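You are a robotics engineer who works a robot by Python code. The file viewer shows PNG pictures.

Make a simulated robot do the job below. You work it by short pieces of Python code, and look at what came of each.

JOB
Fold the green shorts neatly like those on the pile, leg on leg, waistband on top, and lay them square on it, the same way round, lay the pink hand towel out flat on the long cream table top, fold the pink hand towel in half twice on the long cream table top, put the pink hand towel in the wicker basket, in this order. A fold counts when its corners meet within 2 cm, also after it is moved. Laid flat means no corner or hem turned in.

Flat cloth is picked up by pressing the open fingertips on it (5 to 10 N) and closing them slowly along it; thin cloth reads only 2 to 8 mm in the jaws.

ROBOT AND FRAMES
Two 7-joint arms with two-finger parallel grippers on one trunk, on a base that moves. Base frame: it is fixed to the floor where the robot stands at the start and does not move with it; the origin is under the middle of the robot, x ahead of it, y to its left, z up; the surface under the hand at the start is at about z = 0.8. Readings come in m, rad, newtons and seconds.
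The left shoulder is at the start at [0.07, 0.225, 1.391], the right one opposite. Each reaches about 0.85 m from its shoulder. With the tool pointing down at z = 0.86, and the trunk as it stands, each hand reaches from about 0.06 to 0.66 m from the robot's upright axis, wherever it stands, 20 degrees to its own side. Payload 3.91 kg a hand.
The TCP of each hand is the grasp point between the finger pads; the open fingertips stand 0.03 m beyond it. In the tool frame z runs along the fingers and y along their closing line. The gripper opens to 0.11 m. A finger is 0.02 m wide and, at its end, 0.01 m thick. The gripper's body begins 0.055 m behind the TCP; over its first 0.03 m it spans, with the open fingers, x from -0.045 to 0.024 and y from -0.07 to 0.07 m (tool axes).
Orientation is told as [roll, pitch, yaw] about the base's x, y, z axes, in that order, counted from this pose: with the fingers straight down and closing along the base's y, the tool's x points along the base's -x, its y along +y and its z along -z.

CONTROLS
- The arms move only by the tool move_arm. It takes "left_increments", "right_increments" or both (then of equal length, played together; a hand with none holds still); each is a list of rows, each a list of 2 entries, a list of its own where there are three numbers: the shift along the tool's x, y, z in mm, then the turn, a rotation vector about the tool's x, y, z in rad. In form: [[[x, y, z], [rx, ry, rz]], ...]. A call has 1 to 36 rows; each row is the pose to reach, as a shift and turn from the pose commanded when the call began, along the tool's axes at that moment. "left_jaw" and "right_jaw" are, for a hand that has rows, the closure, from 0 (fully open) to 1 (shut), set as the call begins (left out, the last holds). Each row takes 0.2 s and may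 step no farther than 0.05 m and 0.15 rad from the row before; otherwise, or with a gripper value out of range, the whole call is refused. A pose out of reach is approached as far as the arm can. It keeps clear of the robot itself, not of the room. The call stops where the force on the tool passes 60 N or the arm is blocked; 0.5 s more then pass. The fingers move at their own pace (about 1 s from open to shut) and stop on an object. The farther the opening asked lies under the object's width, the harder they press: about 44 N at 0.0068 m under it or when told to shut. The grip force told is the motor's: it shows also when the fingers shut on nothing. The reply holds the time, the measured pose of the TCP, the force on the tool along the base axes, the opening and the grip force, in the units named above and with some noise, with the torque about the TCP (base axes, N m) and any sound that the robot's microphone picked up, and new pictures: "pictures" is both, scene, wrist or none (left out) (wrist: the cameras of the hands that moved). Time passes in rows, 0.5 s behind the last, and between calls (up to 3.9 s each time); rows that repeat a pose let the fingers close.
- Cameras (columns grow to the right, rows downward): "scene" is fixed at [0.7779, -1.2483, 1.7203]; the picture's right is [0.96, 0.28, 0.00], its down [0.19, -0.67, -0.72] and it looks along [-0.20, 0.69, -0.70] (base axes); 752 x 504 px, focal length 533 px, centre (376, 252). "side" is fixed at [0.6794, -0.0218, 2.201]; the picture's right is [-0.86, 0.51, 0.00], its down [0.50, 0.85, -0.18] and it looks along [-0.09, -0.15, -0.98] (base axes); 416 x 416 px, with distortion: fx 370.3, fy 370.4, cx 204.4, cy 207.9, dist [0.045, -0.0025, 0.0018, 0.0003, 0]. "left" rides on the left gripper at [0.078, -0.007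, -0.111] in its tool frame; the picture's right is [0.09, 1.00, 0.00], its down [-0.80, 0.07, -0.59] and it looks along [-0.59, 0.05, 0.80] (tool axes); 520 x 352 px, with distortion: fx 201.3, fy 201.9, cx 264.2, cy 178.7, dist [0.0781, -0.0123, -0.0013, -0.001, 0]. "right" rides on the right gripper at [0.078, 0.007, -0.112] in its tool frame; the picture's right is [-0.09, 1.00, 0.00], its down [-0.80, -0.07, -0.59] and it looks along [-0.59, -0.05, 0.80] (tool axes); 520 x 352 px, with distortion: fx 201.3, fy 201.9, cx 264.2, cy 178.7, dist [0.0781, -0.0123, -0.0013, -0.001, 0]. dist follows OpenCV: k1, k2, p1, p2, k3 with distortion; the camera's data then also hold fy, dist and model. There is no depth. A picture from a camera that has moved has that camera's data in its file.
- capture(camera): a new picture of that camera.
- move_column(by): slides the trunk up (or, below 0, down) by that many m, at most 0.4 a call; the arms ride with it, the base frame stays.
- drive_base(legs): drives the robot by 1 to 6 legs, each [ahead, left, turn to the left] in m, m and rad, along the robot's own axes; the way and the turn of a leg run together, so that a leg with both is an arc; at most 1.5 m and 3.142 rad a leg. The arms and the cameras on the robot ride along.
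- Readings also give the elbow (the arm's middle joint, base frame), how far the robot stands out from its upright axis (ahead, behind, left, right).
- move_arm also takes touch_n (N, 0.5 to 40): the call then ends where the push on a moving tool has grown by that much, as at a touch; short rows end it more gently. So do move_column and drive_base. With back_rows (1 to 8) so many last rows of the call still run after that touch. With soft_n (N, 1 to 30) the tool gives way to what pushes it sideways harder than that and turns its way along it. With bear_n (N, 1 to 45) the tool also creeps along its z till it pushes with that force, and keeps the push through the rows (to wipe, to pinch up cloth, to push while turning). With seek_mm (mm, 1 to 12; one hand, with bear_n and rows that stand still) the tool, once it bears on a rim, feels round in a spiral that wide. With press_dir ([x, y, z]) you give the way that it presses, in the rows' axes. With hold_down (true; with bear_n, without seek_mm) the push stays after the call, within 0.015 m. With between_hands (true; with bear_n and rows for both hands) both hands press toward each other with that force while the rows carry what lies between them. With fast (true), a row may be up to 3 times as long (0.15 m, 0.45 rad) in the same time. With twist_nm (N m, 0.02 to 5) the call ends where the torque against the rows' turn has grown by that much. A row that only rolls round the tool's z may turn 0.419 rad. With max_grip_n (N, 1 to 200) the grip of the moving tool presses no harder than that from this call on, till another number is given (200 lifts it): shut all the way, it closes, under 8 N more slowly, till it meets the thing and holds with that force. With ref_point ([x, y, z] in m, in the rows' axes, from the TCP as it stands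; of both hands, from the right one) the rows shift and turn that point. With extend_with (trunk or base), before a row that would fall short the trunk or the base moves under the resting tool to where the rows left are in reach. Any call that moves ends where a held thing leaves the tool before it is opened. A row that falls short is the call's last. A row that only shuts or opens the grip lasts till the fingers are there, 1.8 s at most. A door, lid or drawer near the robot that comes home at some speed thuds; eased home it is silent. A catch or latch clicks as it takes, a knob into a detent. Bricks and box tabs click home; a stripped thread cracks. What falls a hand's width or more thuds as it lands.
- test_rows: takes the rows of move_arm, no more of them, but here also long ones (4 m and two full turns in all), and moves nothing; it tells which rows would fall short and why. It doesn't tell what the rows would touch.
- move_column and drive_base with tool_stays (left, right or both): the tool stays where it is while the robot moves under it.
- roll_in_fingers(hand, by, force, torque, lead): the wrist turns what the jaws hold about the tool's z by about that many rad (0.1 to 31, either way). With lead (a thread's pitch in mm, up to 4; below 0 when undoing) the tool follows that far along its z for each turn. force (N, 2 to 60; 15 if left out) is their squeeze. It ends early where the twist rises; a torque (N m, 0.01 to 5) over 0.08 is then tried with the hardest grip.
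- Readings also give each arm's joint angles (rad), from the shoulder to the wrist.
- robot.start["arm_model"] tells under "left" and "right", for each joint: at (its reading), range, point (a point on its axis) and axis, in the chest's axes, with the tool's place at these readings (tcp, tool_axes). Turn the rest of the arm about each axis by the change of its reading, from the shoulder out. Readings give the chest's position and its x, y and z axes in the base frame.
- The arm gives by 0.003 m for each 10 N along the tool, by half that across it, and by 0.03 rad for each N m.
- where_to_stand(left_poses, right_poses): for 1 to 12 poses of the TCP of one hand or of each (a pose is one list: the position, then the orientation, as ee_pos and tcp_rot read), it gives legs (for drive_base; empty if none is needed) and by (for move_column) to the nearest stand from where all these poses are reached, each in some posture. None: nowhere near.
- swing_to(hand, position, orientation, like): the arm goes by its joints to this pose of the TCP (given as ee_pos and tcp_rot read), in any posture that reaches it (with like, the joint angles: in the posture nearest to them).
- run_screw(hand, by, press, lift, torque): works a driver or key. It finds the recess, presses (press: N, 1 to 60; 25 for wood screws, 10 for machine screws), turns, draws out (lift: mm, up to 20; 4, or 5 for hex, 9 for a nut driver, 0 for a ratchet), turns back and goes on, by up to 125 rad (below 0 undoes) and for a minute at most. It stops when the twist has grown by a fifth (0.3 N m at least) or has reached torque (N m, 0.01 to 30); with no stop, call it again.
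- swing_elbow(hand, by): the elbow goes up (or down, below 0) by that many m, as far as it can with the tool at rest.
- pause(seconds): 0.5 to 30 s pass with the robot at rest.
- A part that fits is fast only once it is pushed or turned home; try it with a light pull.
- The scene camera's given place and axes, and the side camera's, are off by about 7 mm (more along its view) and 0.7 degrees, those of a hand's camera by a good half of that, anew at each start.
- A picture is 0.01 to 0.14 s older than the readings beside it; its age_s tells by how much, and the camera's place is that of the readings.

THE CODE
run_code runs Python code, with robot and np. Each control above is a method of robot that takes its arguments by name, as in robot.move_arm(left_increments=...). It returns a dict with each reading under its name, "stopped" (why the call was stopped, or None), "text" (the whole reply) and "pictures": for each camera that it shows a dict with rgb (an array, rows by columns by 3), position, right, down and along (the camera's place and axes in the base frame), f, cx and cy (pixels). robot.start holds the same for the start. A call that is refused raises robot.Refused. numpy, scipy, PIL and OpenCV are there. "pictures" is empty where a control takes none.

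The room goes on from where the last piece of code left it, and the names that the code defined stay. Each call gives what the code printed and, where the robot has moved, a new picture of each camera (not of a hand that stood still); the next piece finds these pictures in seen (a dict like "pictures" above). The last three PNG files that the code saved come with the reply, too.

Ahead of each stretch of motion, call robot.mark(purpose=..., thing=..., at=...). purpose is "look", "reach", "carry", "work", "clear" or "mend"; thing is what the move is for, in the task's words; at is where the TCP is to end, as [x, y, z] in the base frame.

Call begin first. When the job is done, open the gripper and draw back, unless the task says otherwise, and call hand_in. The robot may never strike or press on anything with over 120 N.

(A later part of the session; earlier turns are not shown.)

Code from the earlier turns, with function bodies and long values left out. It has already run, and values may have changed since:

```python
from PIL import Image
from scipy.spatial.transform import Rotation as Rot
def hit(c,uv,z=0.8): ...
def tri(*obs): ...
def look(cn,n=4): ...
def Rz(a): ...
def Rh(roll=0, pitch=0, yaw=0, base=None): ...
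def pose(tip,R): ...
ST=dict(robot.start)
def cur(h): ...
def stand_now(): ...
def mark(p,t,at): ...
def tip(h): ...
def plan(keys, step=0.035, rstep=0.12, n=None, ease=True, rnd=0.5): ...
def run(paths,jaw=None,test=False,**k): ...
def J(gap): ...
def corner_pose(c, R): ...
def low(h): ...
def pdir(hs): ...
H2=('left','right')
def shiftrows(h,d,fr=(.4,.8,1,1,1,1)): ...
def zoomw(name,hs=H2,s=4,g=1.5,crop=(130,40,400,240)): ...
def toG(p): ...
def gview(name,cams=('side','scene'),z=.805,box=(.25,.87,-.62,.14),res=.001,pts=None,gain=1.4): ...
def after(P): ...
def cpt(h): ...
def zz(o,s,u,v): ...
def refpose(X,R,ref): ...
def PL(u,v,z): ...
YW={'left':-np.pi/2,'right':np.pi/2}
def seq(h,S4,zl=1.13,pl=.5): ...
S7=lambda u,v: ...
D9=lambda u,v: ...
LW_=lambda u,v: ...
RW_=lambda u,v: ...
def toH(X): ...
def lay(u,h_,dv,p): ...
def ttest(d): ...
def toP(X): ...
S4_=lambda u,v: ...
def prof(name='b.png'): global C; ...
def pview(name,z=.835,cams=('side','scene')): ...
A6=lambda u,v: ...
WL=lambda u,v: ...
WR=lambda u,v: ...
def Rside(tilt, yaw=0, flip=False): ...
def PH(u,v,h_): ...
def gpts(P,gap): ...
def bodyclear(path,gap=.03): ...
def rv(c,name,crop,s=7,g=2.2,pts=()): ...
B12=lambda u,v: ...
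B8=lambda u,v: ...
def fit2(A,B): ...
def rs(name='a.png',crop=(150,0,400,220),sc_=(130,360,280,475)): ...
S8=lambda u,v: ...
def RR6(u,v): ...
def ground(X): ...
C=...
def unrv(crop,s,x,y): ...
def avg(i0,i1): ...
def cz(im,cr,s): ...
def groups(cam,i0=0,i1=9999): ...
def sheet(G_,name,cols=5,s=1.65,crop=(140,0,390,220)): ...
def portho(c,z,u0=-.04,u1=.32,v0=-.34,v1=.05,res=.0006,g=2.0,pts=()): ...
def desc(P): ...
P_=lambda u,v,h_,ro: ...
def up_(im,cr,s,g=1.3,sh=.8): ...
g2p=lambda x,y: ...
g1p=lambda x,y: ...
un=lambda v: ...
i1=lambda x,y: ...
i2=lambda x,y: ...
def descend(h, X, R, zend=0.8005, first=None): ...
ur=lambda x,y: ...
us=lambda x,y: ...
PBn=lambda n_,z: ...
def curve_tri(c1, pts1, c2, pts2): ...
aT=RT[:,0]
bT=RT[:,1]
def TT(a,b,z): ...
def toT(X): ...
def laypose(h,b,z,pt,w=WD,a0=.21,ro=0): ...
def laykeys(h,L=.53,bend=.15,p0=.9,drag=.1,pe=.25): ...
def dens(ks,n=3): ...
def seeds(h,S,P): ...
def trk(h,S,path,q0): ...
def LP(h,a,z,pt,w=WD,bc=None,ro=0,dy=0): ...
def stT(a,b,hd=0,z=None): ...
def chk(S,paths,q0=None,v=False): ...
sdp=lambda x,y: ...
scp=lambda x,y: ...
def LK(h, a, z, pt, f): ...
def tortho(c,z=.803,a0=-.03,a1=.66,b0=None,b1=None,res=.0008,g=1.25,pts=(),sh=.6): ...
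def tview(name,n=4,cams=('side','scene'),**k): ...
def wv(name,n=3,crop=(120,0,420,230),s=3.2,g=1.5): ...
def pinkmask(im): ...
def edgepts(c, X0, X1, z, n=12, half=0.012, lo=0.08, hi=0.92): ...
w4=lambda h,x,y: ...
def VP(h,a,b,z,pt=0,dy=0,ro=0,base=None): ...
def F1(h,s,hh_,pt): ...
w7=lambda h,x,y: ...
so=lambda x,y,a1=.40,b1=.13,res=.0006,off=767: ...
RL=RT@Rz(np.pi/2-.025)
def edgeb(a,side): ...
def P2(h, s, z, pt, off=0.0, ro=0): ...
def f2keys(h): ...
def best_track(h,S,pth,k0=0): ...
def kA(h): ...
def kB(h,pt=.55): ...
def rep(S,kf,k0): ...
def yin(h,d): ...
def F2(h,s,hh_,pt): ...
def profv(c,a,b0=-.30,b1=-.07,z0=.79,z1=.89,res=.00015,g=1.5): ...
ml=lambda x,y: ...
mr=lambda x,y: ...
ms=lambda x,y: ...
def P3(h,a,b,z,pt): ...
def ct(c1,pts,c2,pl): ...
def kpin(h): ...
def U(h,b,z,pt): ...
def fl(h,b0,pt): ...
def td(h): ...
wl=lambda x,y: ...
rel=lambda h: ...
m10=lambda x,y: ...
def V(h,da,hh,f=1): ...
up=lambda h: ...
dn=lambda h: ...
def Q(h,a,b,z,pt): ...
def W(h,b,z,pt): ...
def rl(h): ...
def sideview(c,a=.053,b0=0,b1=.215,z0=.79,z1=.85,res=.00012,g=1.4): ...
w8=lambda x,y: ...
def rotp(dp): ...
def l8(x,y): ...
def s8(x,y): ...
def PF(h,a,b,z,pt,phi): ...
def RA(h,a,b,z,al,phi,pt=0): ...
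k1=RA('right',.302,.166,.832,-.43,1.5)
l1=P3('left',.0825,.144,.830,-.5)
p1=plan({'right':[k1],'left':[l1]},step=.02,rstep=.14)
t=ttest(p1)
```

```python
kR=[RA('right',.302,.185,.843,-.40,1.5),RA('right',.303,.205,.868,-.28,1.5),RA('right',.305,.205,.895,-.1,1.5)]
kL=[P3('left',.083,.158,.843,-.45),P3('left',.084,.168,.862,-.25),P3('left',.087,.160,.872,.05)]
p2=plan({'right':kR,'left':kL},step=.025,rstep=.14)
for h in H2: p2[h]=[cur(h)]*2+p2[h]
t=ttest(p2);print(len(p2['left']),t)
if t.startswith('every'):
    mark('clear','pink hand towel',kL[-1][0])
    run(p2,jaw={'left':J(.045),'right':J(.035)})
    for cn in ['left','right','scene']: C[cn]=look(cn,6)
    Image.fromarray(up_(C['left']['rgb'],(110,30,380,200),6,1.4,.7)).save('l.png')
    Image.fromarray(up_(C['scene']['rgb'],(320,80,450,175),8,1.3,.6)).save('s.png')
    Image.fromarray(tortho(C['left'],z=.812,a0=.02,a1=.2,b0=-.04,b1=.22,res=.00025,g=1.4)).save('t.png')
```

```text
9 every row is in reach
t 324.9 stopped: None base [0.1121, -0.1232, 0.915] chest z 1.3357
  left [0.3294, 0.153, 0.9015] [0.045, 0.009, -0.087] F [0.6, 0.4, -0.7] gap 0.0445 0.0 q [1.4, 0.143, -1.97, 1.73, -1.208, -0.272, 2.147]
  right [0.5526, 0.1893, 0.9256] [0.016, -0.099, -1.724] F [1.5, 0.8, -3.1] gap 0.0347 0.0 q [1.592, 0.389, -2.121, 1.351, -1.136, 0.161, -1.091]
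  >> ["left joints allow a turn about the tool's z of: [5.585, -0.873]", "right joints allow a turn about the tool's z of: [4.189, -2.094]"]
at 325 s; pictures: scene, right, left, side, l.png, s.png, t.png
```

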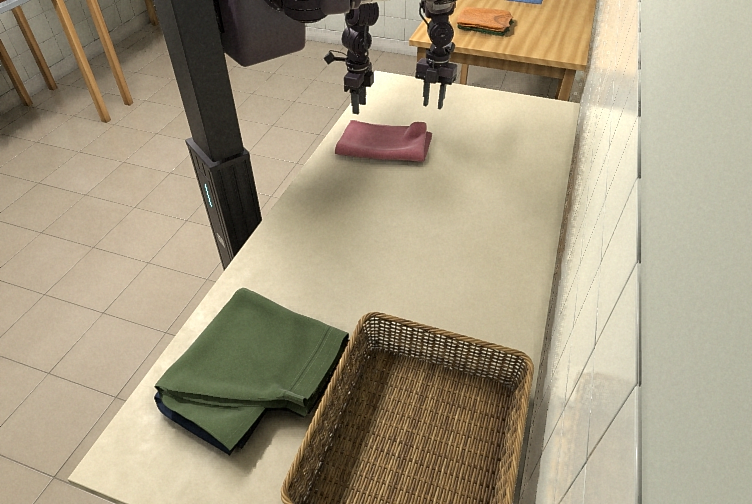

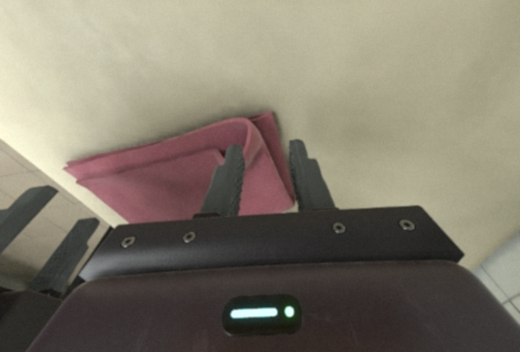

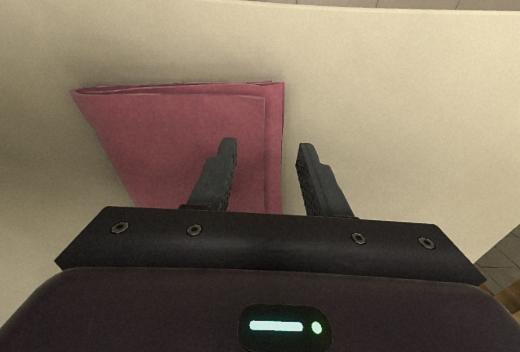

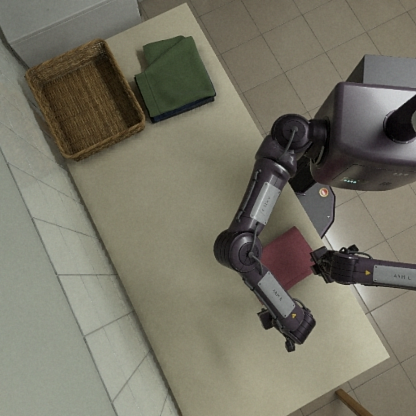

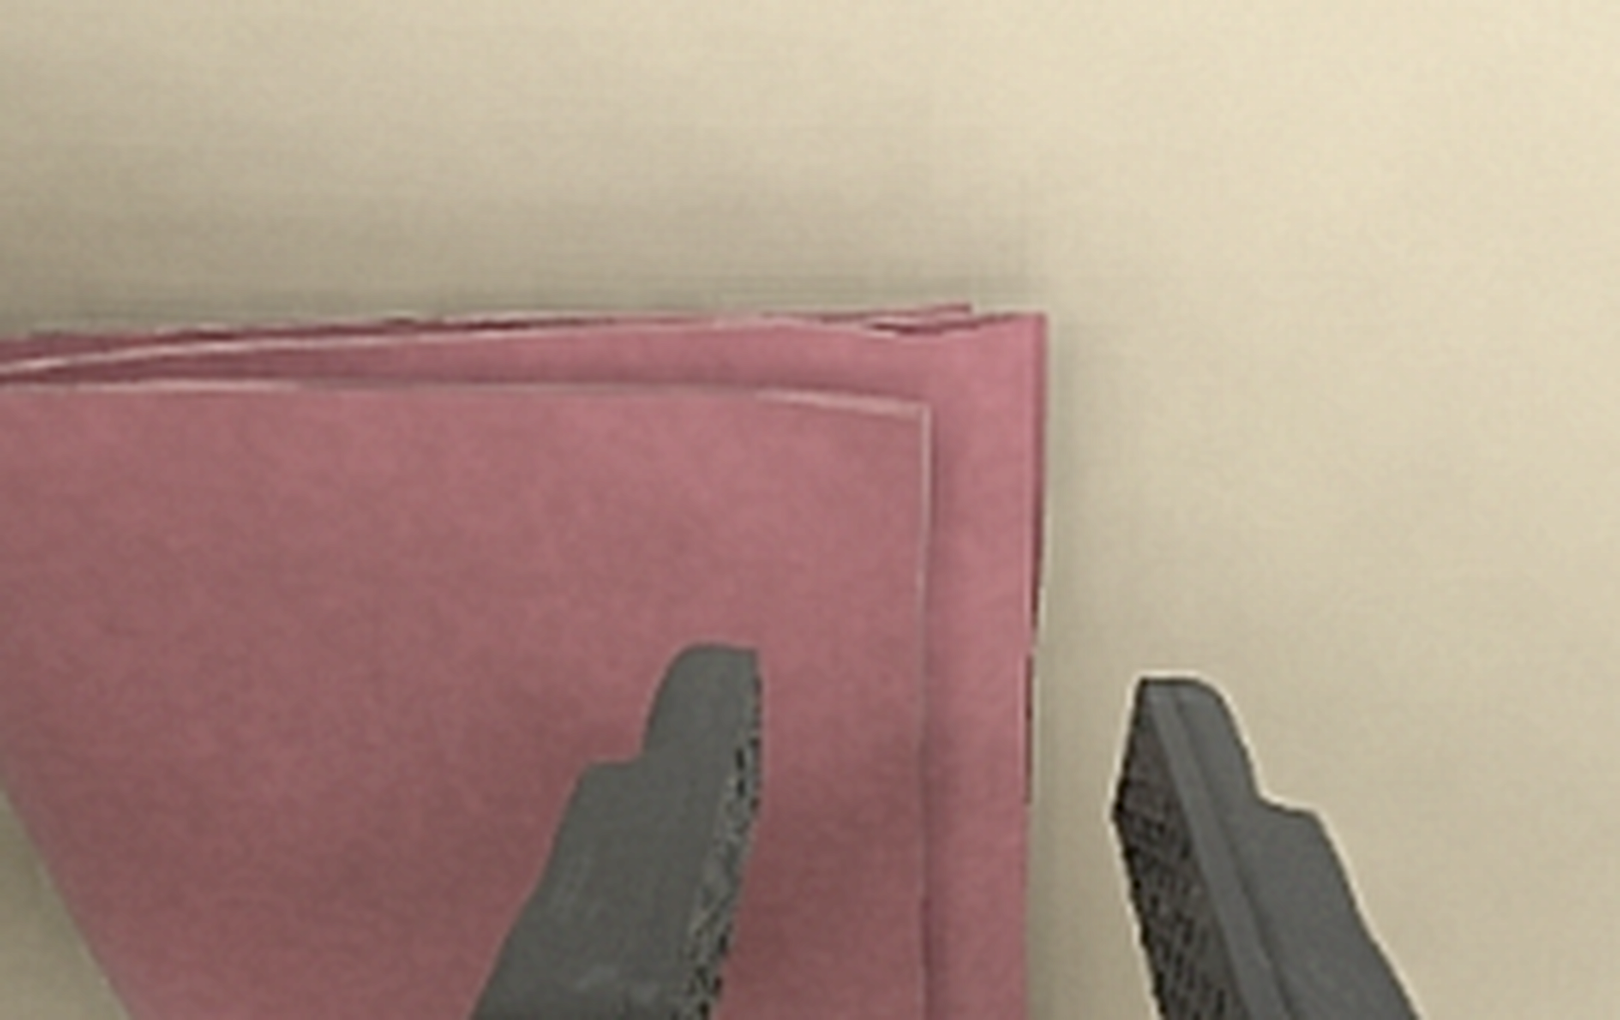

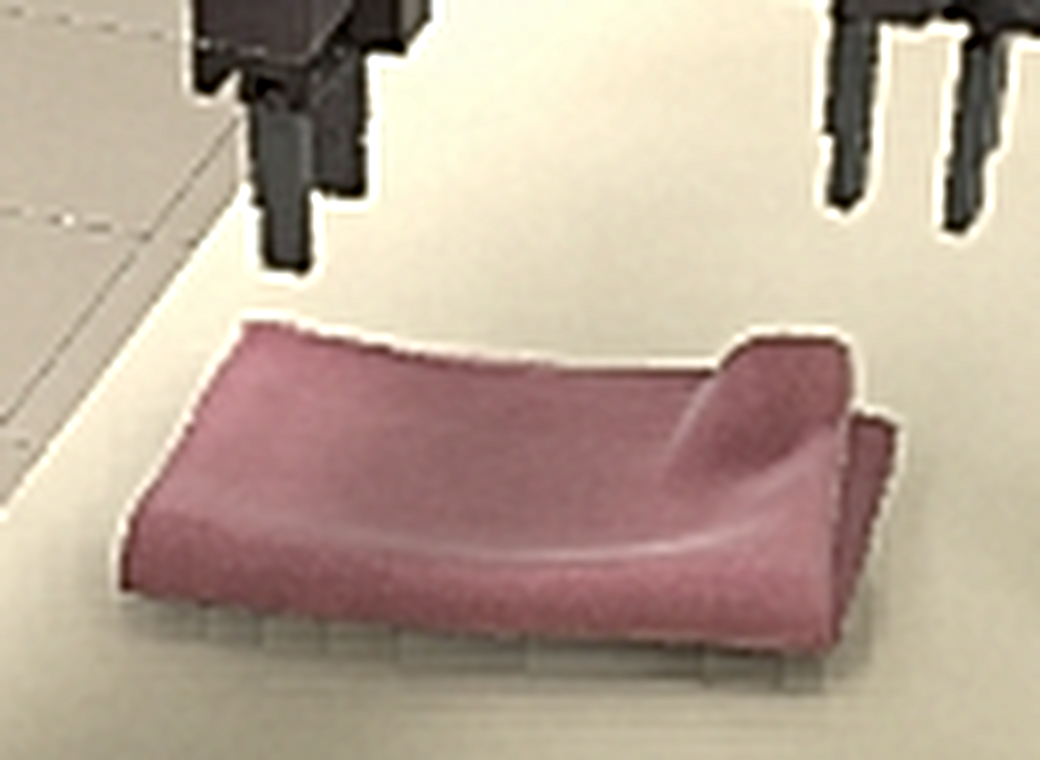

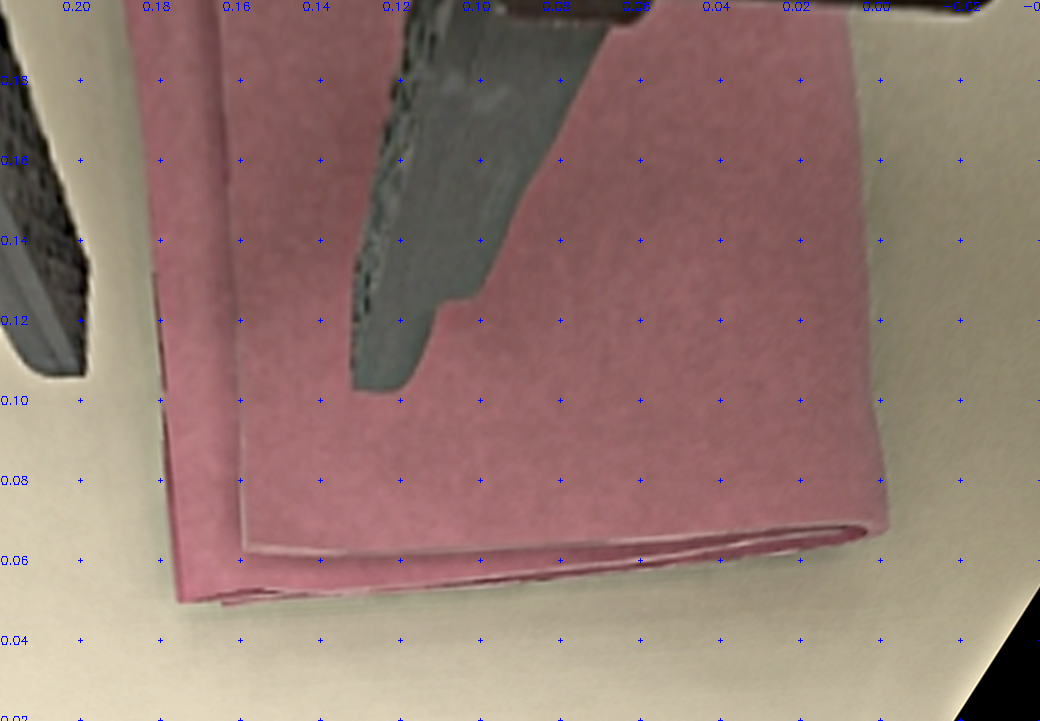

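```python
c=C['left']
def l6(x,y): return np.array([110+(x+.5)/6-.5,30+(y+.5)/6-.5])
for nm,xy,z in [('C',(972,304),.8045),('B',(1047,314),.8095),('A',(1033,318),.8145),('D',(926,408),.8195),('D',(926,408),.825)]:
    print(nm,z,np.round(toT(hit(c,l6(*xy),z)),4))
Image.fromarray(up_(C['right']['rgb'],(50,80,320,230),6,1.4,.7)).save('r.png')
tview('t.png',6,a0=-.03,a1=.40,b0=-.05,b1=.30,res=.0006,z=.812)
Image.fromarray(tortho(C['right'],z=.818,a0=.03,a1=.35,b0=.04,b1=.24,res=.0003,g=1.4)).save('t2.png')
print(toT(C['right']['position']))
```

```text
C 0.8045 [0.05   0.1656 0.8045]
B 0.8095 [0.0499 0.1763 0.8095]
A 0.8145 [0.0496 0.1736 0.8145]
D 0.8195 [0.0609 0.1585 0.8195]
D 0.825 [0.0595 0.1582 0.825 ]
[0.3203 0.2937 1.0244]
at 325 s; pictures: r.png, t.png, t2.png
```

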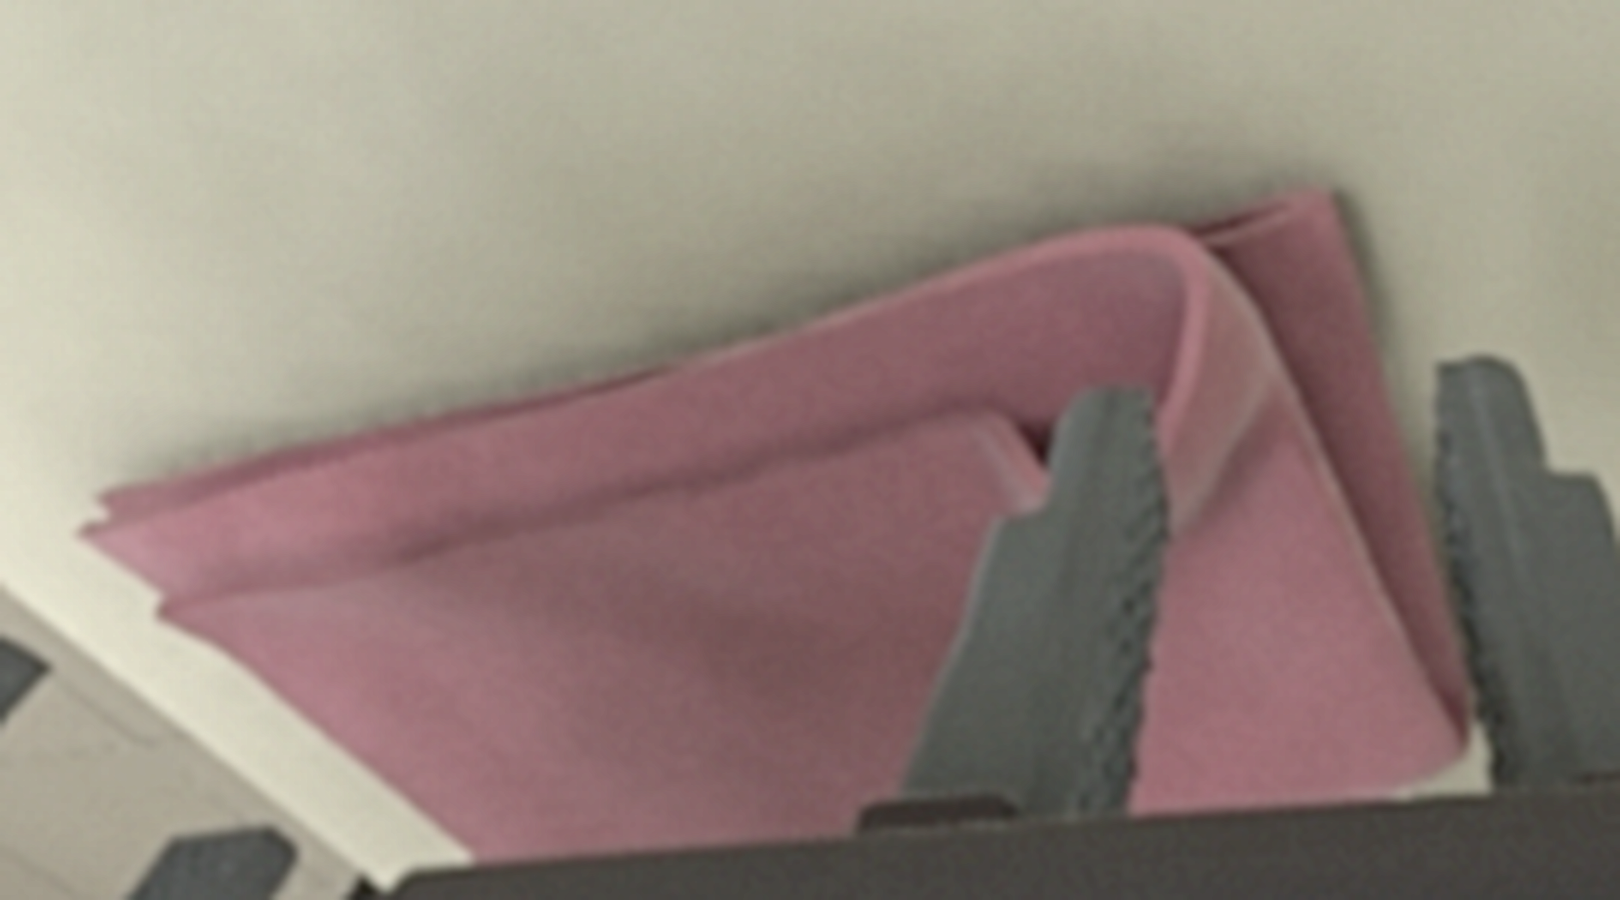

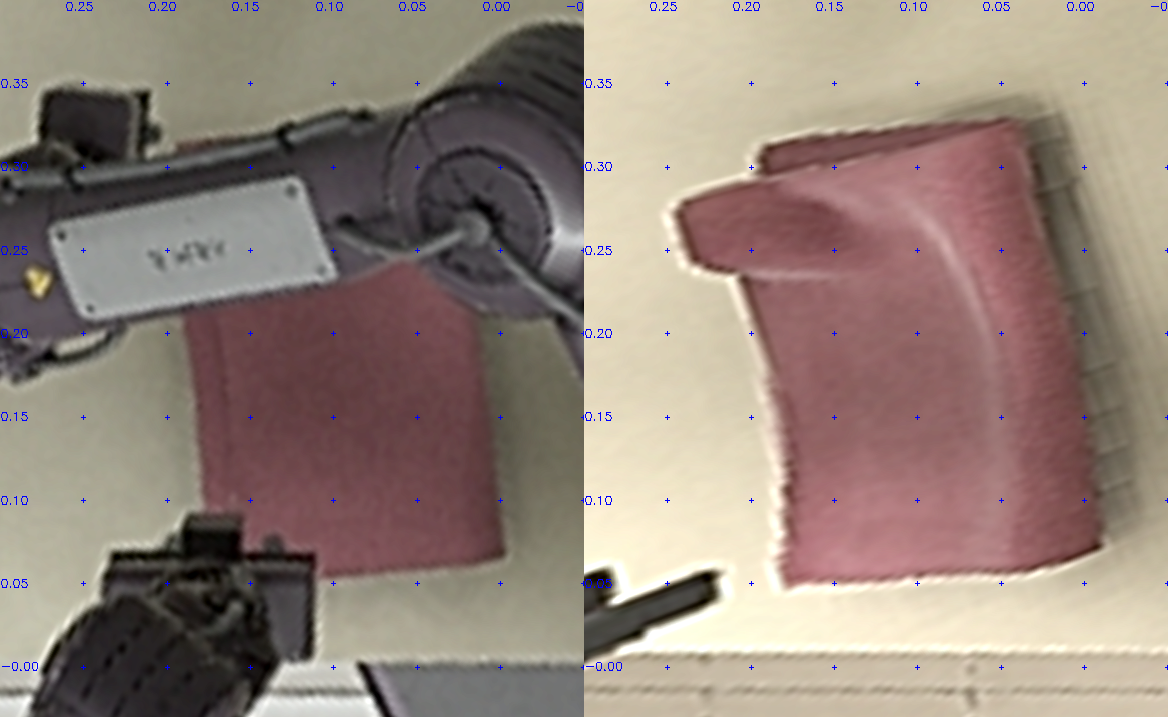

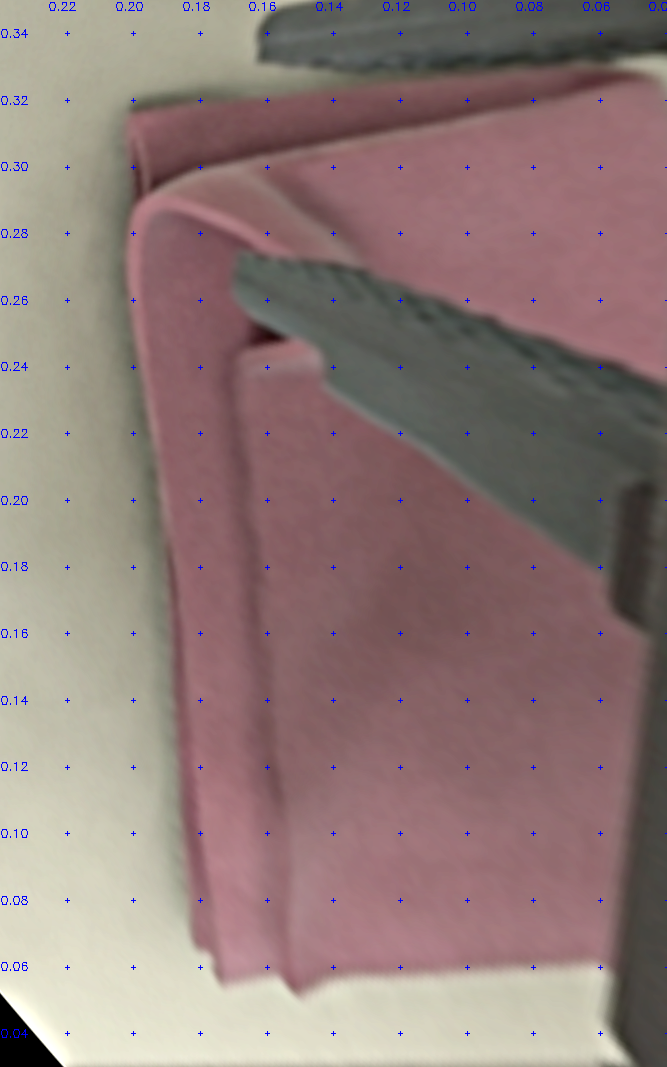

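```python
def r6(x,y): return np.array([50+(x+.5)/6-.5,80+(y+.5)/6-.5])
for nm,l,r in [('B',(1047,314),(100,497)),('A',(1033,318),(80,533)),('D',(926,408),(157,610))]:
    X,e=tri((C['left'],l6(*l)),(C['right'],r6(*r)));print(nm,np.round(toT(X),4),e)
for nm,l,s in [('A',(1033,318),(243,325))]:
    X,e=tri((C['left'],l6(*l)),(C['scene'],s8(*s)));print(nm,np.round(toT(X),4),e)
print(np.round(toT(hit(C['right'],r6(1333,187),.81)),4))
```

```text
B [0.051  0.1758 0.8061] [array([-1.1,  0.5]), array([-1.1, -0.5])]
A [0.0501 0.1727 0.8141] [array([-1.1,  0.5]), array([-1. , -0.5])]
D [0.0602 0.1575 0.8236] [array([-0.9,  0.4]), array([-0.7, -0.4])]
A [0.0494 0.1734 0.8141] [array([-0.2, -0.4]), array([ 0.1, -0.1])]
[0.3168 0.1982 0.81  ]
at 325 s; pictures: none, as the robot has not moved
```

```python
k0=PF('right',.251,.177,.872,.15,0)
pa=plan({'right':[PF('right',.262,.18,.888,.12,.25),k0]},step=.03,rstep=.14,ease=False)['right']
pa+=[P3('right',.255,.178,.859,.15),P3('right',.265,.180,.850,.15),P3('right',.273,.182,.840,.15),P3('right',.278,.184,.830,.15),P3('right',.280,.186,.821,.15)]
pr={'right':pa};t=ttest(pr);print(len(pa),t)
print(chk(stand_now(),{'right':pa,'left':[cur('left')]*len(pa)}))
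if t.startswith('every'):
    mark('mend','pink hand towel',pa[-1][0])
    run(pr,jaw={'right':J(.04)})
    for cn in ['left','right','scene']: C[cn]=look(cn,5)
    Image.fromarray(up_(C['right']['rgb'],(130,20,430,230),5,1.4,.7)).save('r.png')
    Image.fromarray(up_(C['scene']['rgb'],(320,80,450,175),8,1.3,.6)).save('s.png')
    Image.fromarray(tortho(C['left'],z=.812,a0=.02,a1=.2,b0=-.04,b1=.22,res=.00025,g=1.4)).save('t.png')
```

```text
16 every row is in reach
({'right': 0.0, 'left': 0.0}, array([0.053, 0.13 ]), {'right': 0.27, 'left': 0.24})
t 328.6 stopped: None base [0.1121, -0.1232, 0.915] chest z 1.3364
  left [0.3294, 0.1526, 0.9015] [0.045, 0.009, -0.087] F [0.3, -0.6, -0.6] gap 0.0445 0.0 q [1.408, 0.138, -1.983, 1.728, -1.196, -0.262, 2.149]
  right [0.5237, 0.1645, 0.8509] [-0.15, -0.009, 3.058] F [1.0, 0.7, 0.2] gap 0.0398 0.4 q [1.267, 0.635, -1.895, 1.539, -0.902, -0.267, 0.279]
  >> ["right joints allow a turn about the tool's z of: [5.76, -3.665]"]
at 329 s; pictures: scene, right, side, r.png, s.png, t.png
```

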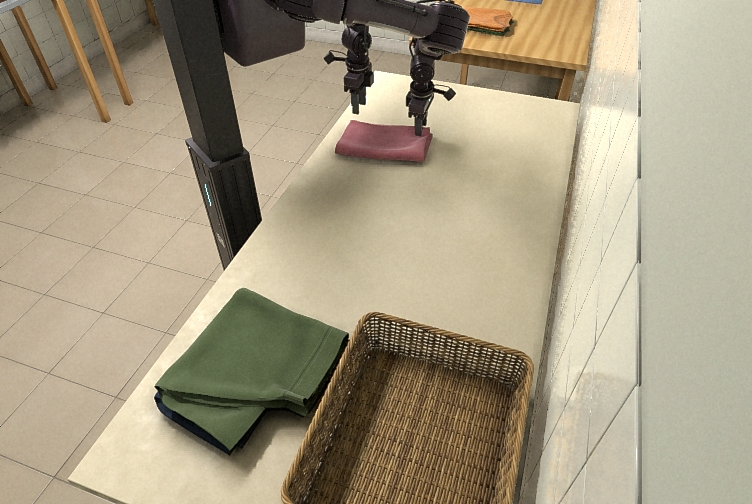

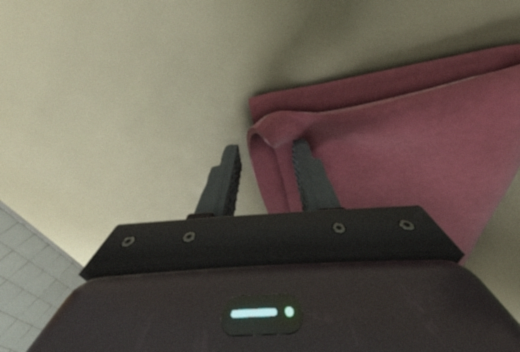

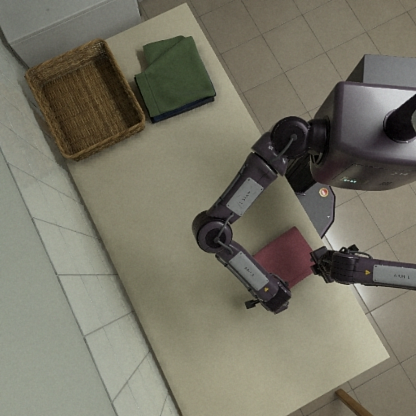

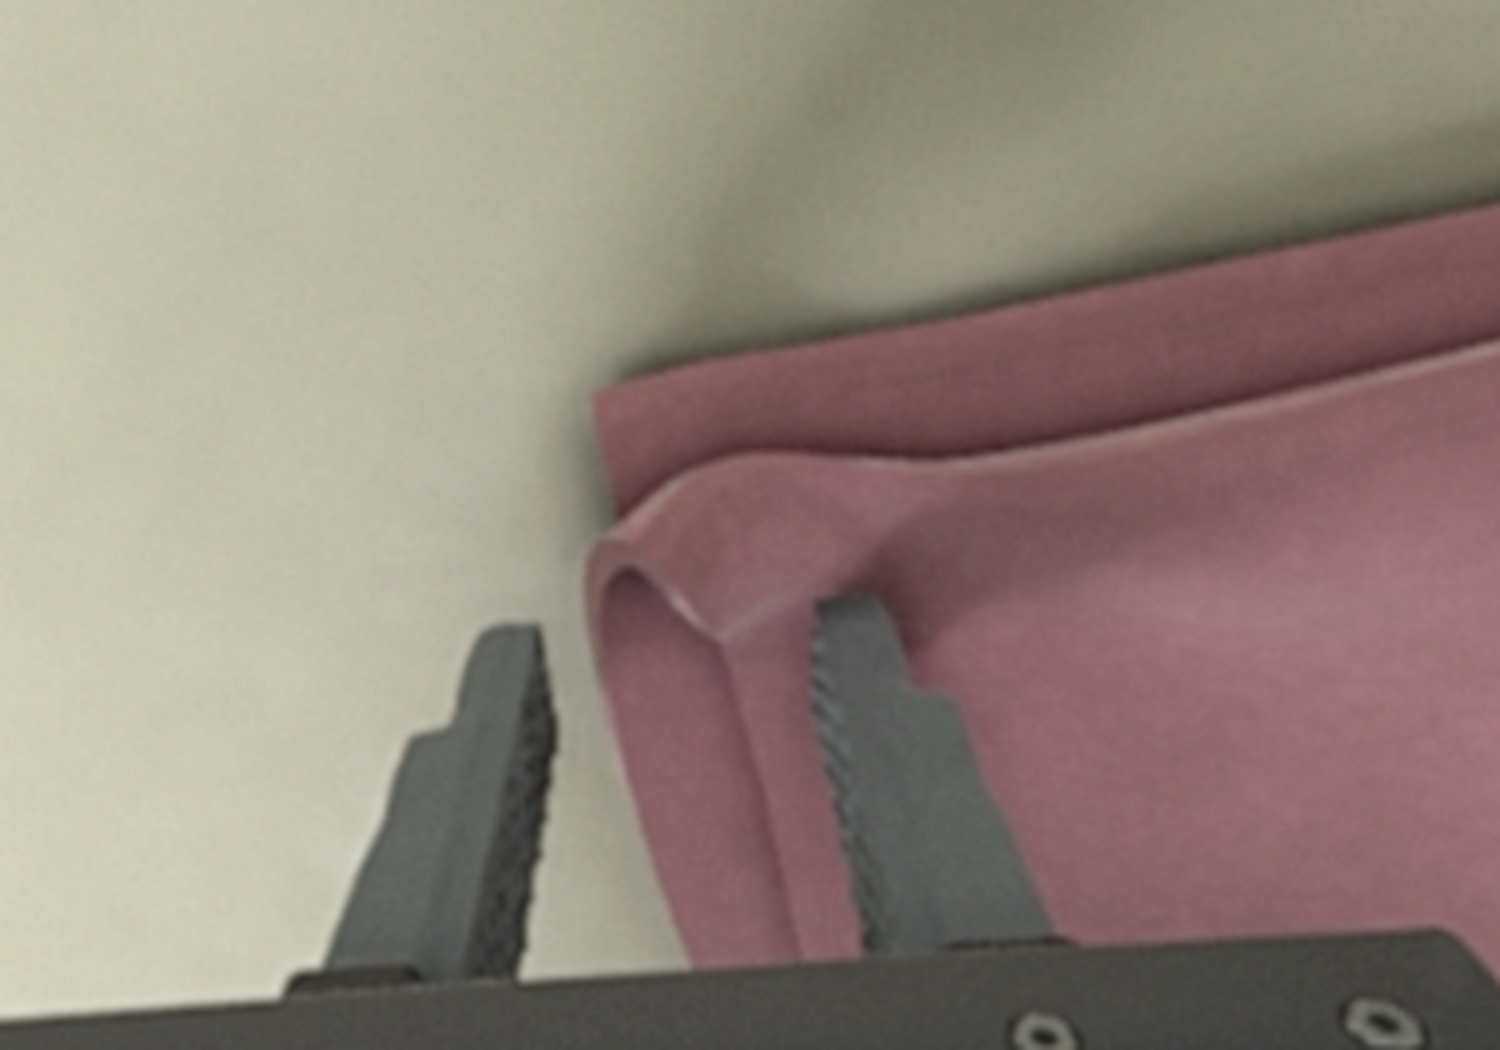

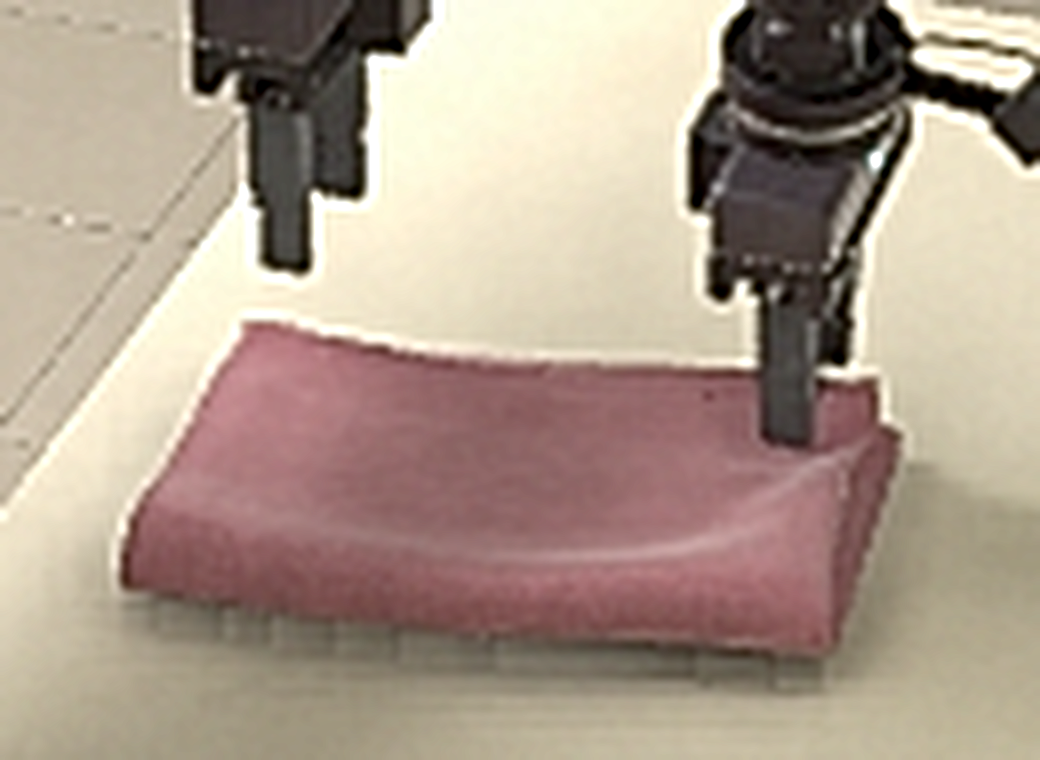

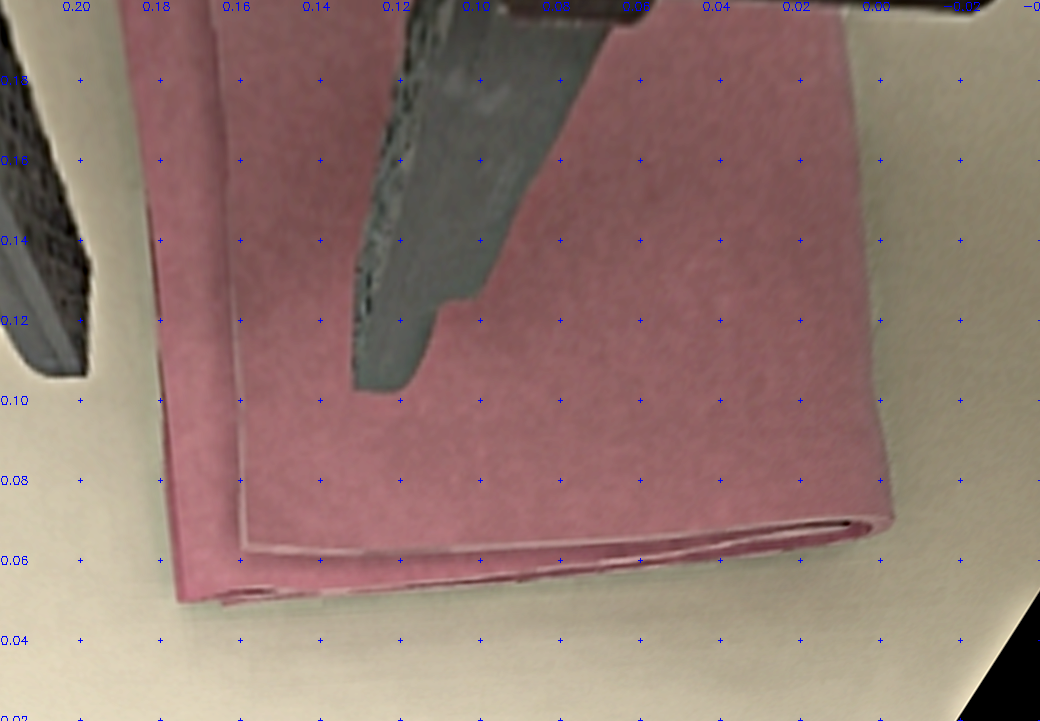

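```python
Image.fromarray(np.hstack([tortho(C['right'],z=.819,a0=.2,a1=.34,b0=.1,b1=.23,res=.0002,g=1.3),tortho(C['left'],z=.819,a0=.03,a1=.17,b0=.09,b1=.22,res=.0002,g=1.3)])).save('t.png')
tview('t2.png',6,a0=-.03,a1=.40,b0=-.05,b1=.30,res=.0006,z=.816)
```

```text
at 329 s; pictures: t.png, t2.png
```

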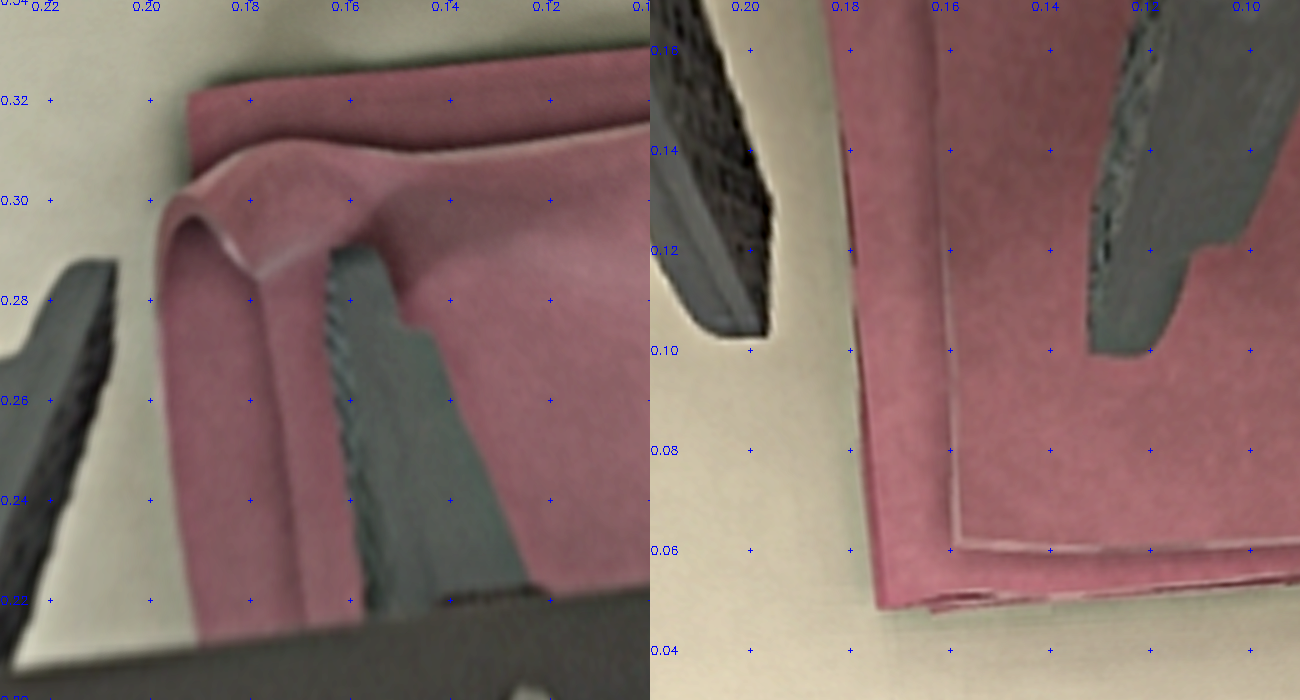

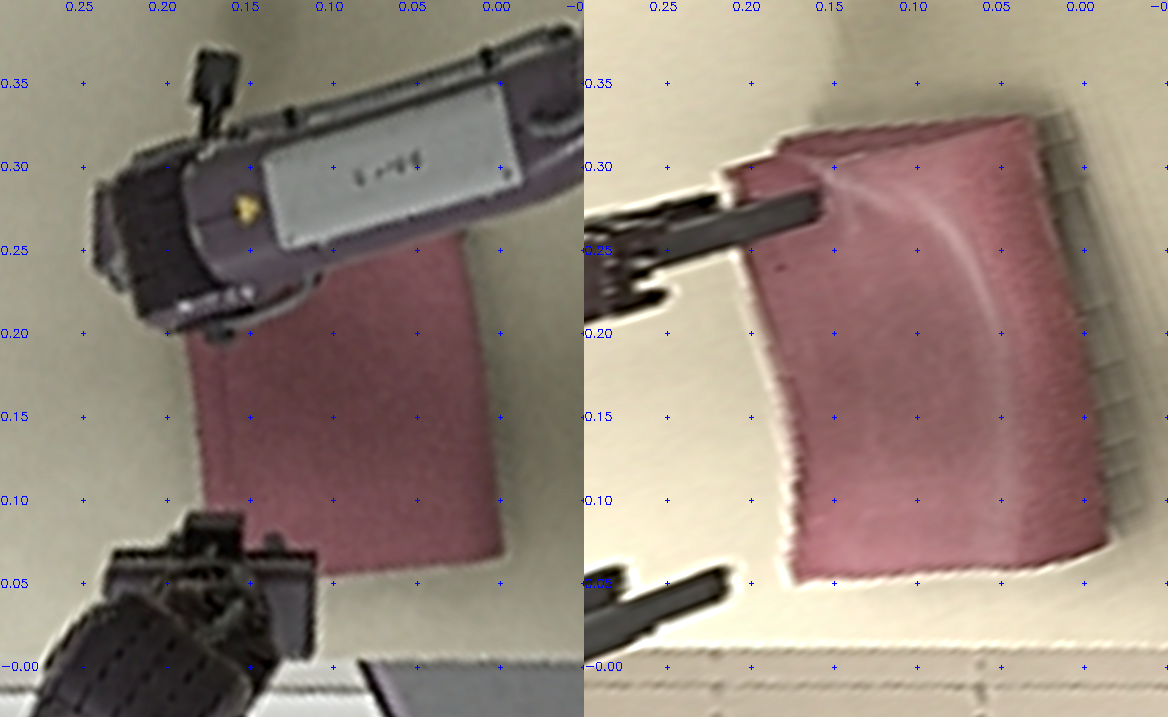

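```python
kR=[P3('right',.274,.182,.840,.16),P3('right',.245,.165,.840,.18),P3('right',.241,.1625,.828,.18),P3('right',.241,.1625,.8142,.18)]
kL=[P3('left',.086,.157,.862,.09),P3('left',.083,.151,.842,.18),P3('left',.083,.1505,.828,.18),P3('left',.083,.1505,.8142,.18)]
pp=plan({'right':kR,'left':kL},step=.018,rnd=.3)
t=ttest(pp);print(len(pp['left']),t);print(chk(stand_now(),pp))
if t.startswith('every'):
    mark('mend','pink hand towel',kL[-1][0])
    run(pp,jaw={'left':J(.030),'right':J(.030)})
    for h in H2: print(h,np.round(toT(tip(h)),4),ST[h+'_finger_gap'],ST[h+'_force'])
    wv('w.png',4,(160,50,380,220),4.2)
```

```text
7 every row is in reach
({'right': 0.0, 'left': 0.0}, array([0.048, 0.116]), {'right': 0.44, 'left': 0.19})
t 330.3 stopped: None base [0.1121, -0.1231, 0.915] chest z 1.3367
  left [0.3253, 0.1405, 0.8458] [0.183, -0.005, -0.08] F [0.2, -0.7, 7.9] gap 0.0302 0.0 q [1.293, 0.014, -2.094, 1.614, -1.162, -0.454, 2.208]
  right [0.4834, 0.1441, 0.846] [-0.178, 0.003, 3.06] F [2.9, 0.4, 8.0] gap 0.0295 0.1 q [1.22, 0.661, -1.901, 1.676, -0.871, -0.398, 0.34]
  >> ["left joints allow a turn about the tool's z of: [2.443, -1.047]", "right joints allow a turn about the tool's z of: [5.585, -3.665]"]
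left [0.0833 0.1509 0.8163] 0.0302 [0.2, -0.7, 7.9]
right [0.2409 0.1634 0.8165] 0.0295 [2.9, 0.4, 8.0]
at 331 s; pictures: scene, right, left, side, w.png
```

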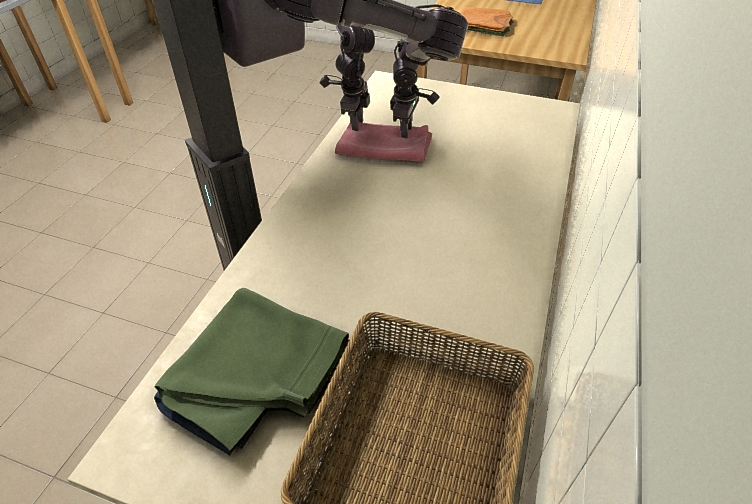

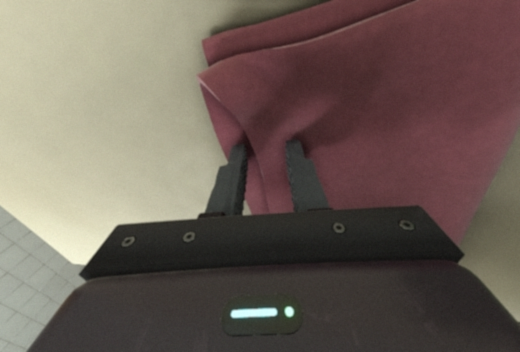

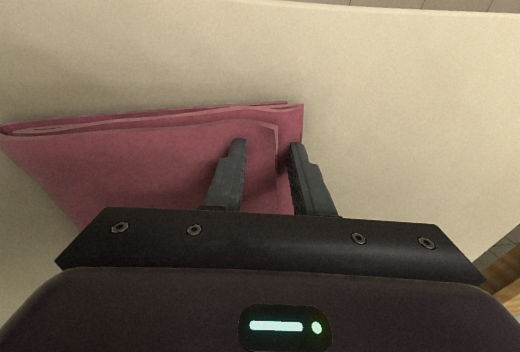

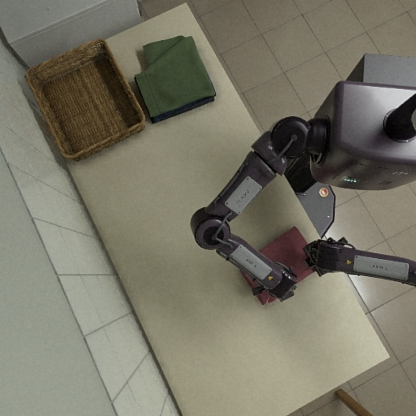

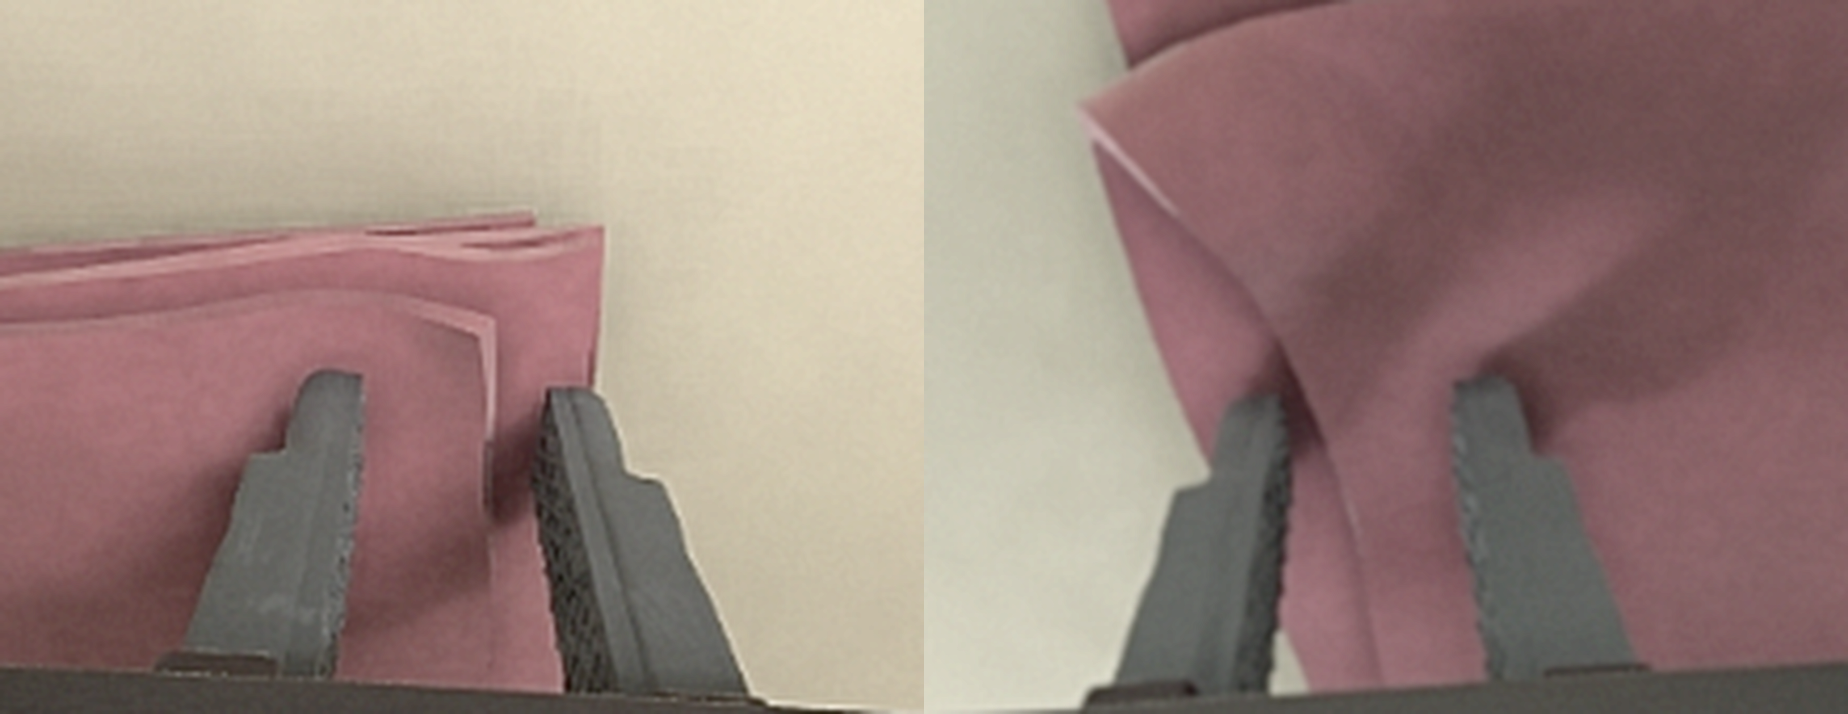

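```python
pp={h:shiftrows(h,yin(h,-bT)*.013,fr=(.6,1,1,1,1)) for h in H2}
mark('mend','pink hand towel',pp['left'][-1][0])
run(pp,jaw={'left':1,'right':1})
for h in H2: print(h,np.round(toT(tip(h)),4),ST[h+'_finger_gap'],ST[h+'_force'])
wv('w.png',4,(160,50,380,220),4.2)
Image.fromarray(np.hstack([tortho(C['right'],z=.812,a0=.2,a1=.34,b0=.1,b1=.23,res=.0002,g=1.3),tortho(C['left'],z=.812,a0=.03,a1=.17,b0=.09,b1=.22,res=.0002,g=1.3)])).save('t.png')
```

```text
t 331.8 stopped: None base [0.112, -0.1232, 0.915] chest z 1.3349
  left [0.3244, 0.1266, 0.844] [0.18, -0.005, -0.08] F [-0.8, -1.7, 8.9] gap 0.005 16.2 q [1.293, -0.019, -2.105, 1.62, -1.168, -0.45, 2.248]
  right [0.4816, 0.1311, 0.8435] [-0.178, 0.002, 3.06] F [2.3, 2.7, 6.8] gap 0.0027 43.7 q [1.215, 0.693, -1.908, 1.714, -0.86, -0.415, 0.337]
  >> ["left joints allow a turn about the tool's z of: [2.269, -1.047]", "right joints allow a turn about the tool's z of: [5.585, -3.665]"]
left [0.0832 0.1369 0.8145] 0.005 [-0.8, -1.7, 8.9]
right [0.2398 0.1503 0.814 ] 0.0027 [2.3, 2.7, 6.8]
at 332 s; pictures: scene, right, left, side, w.png, t.png
```

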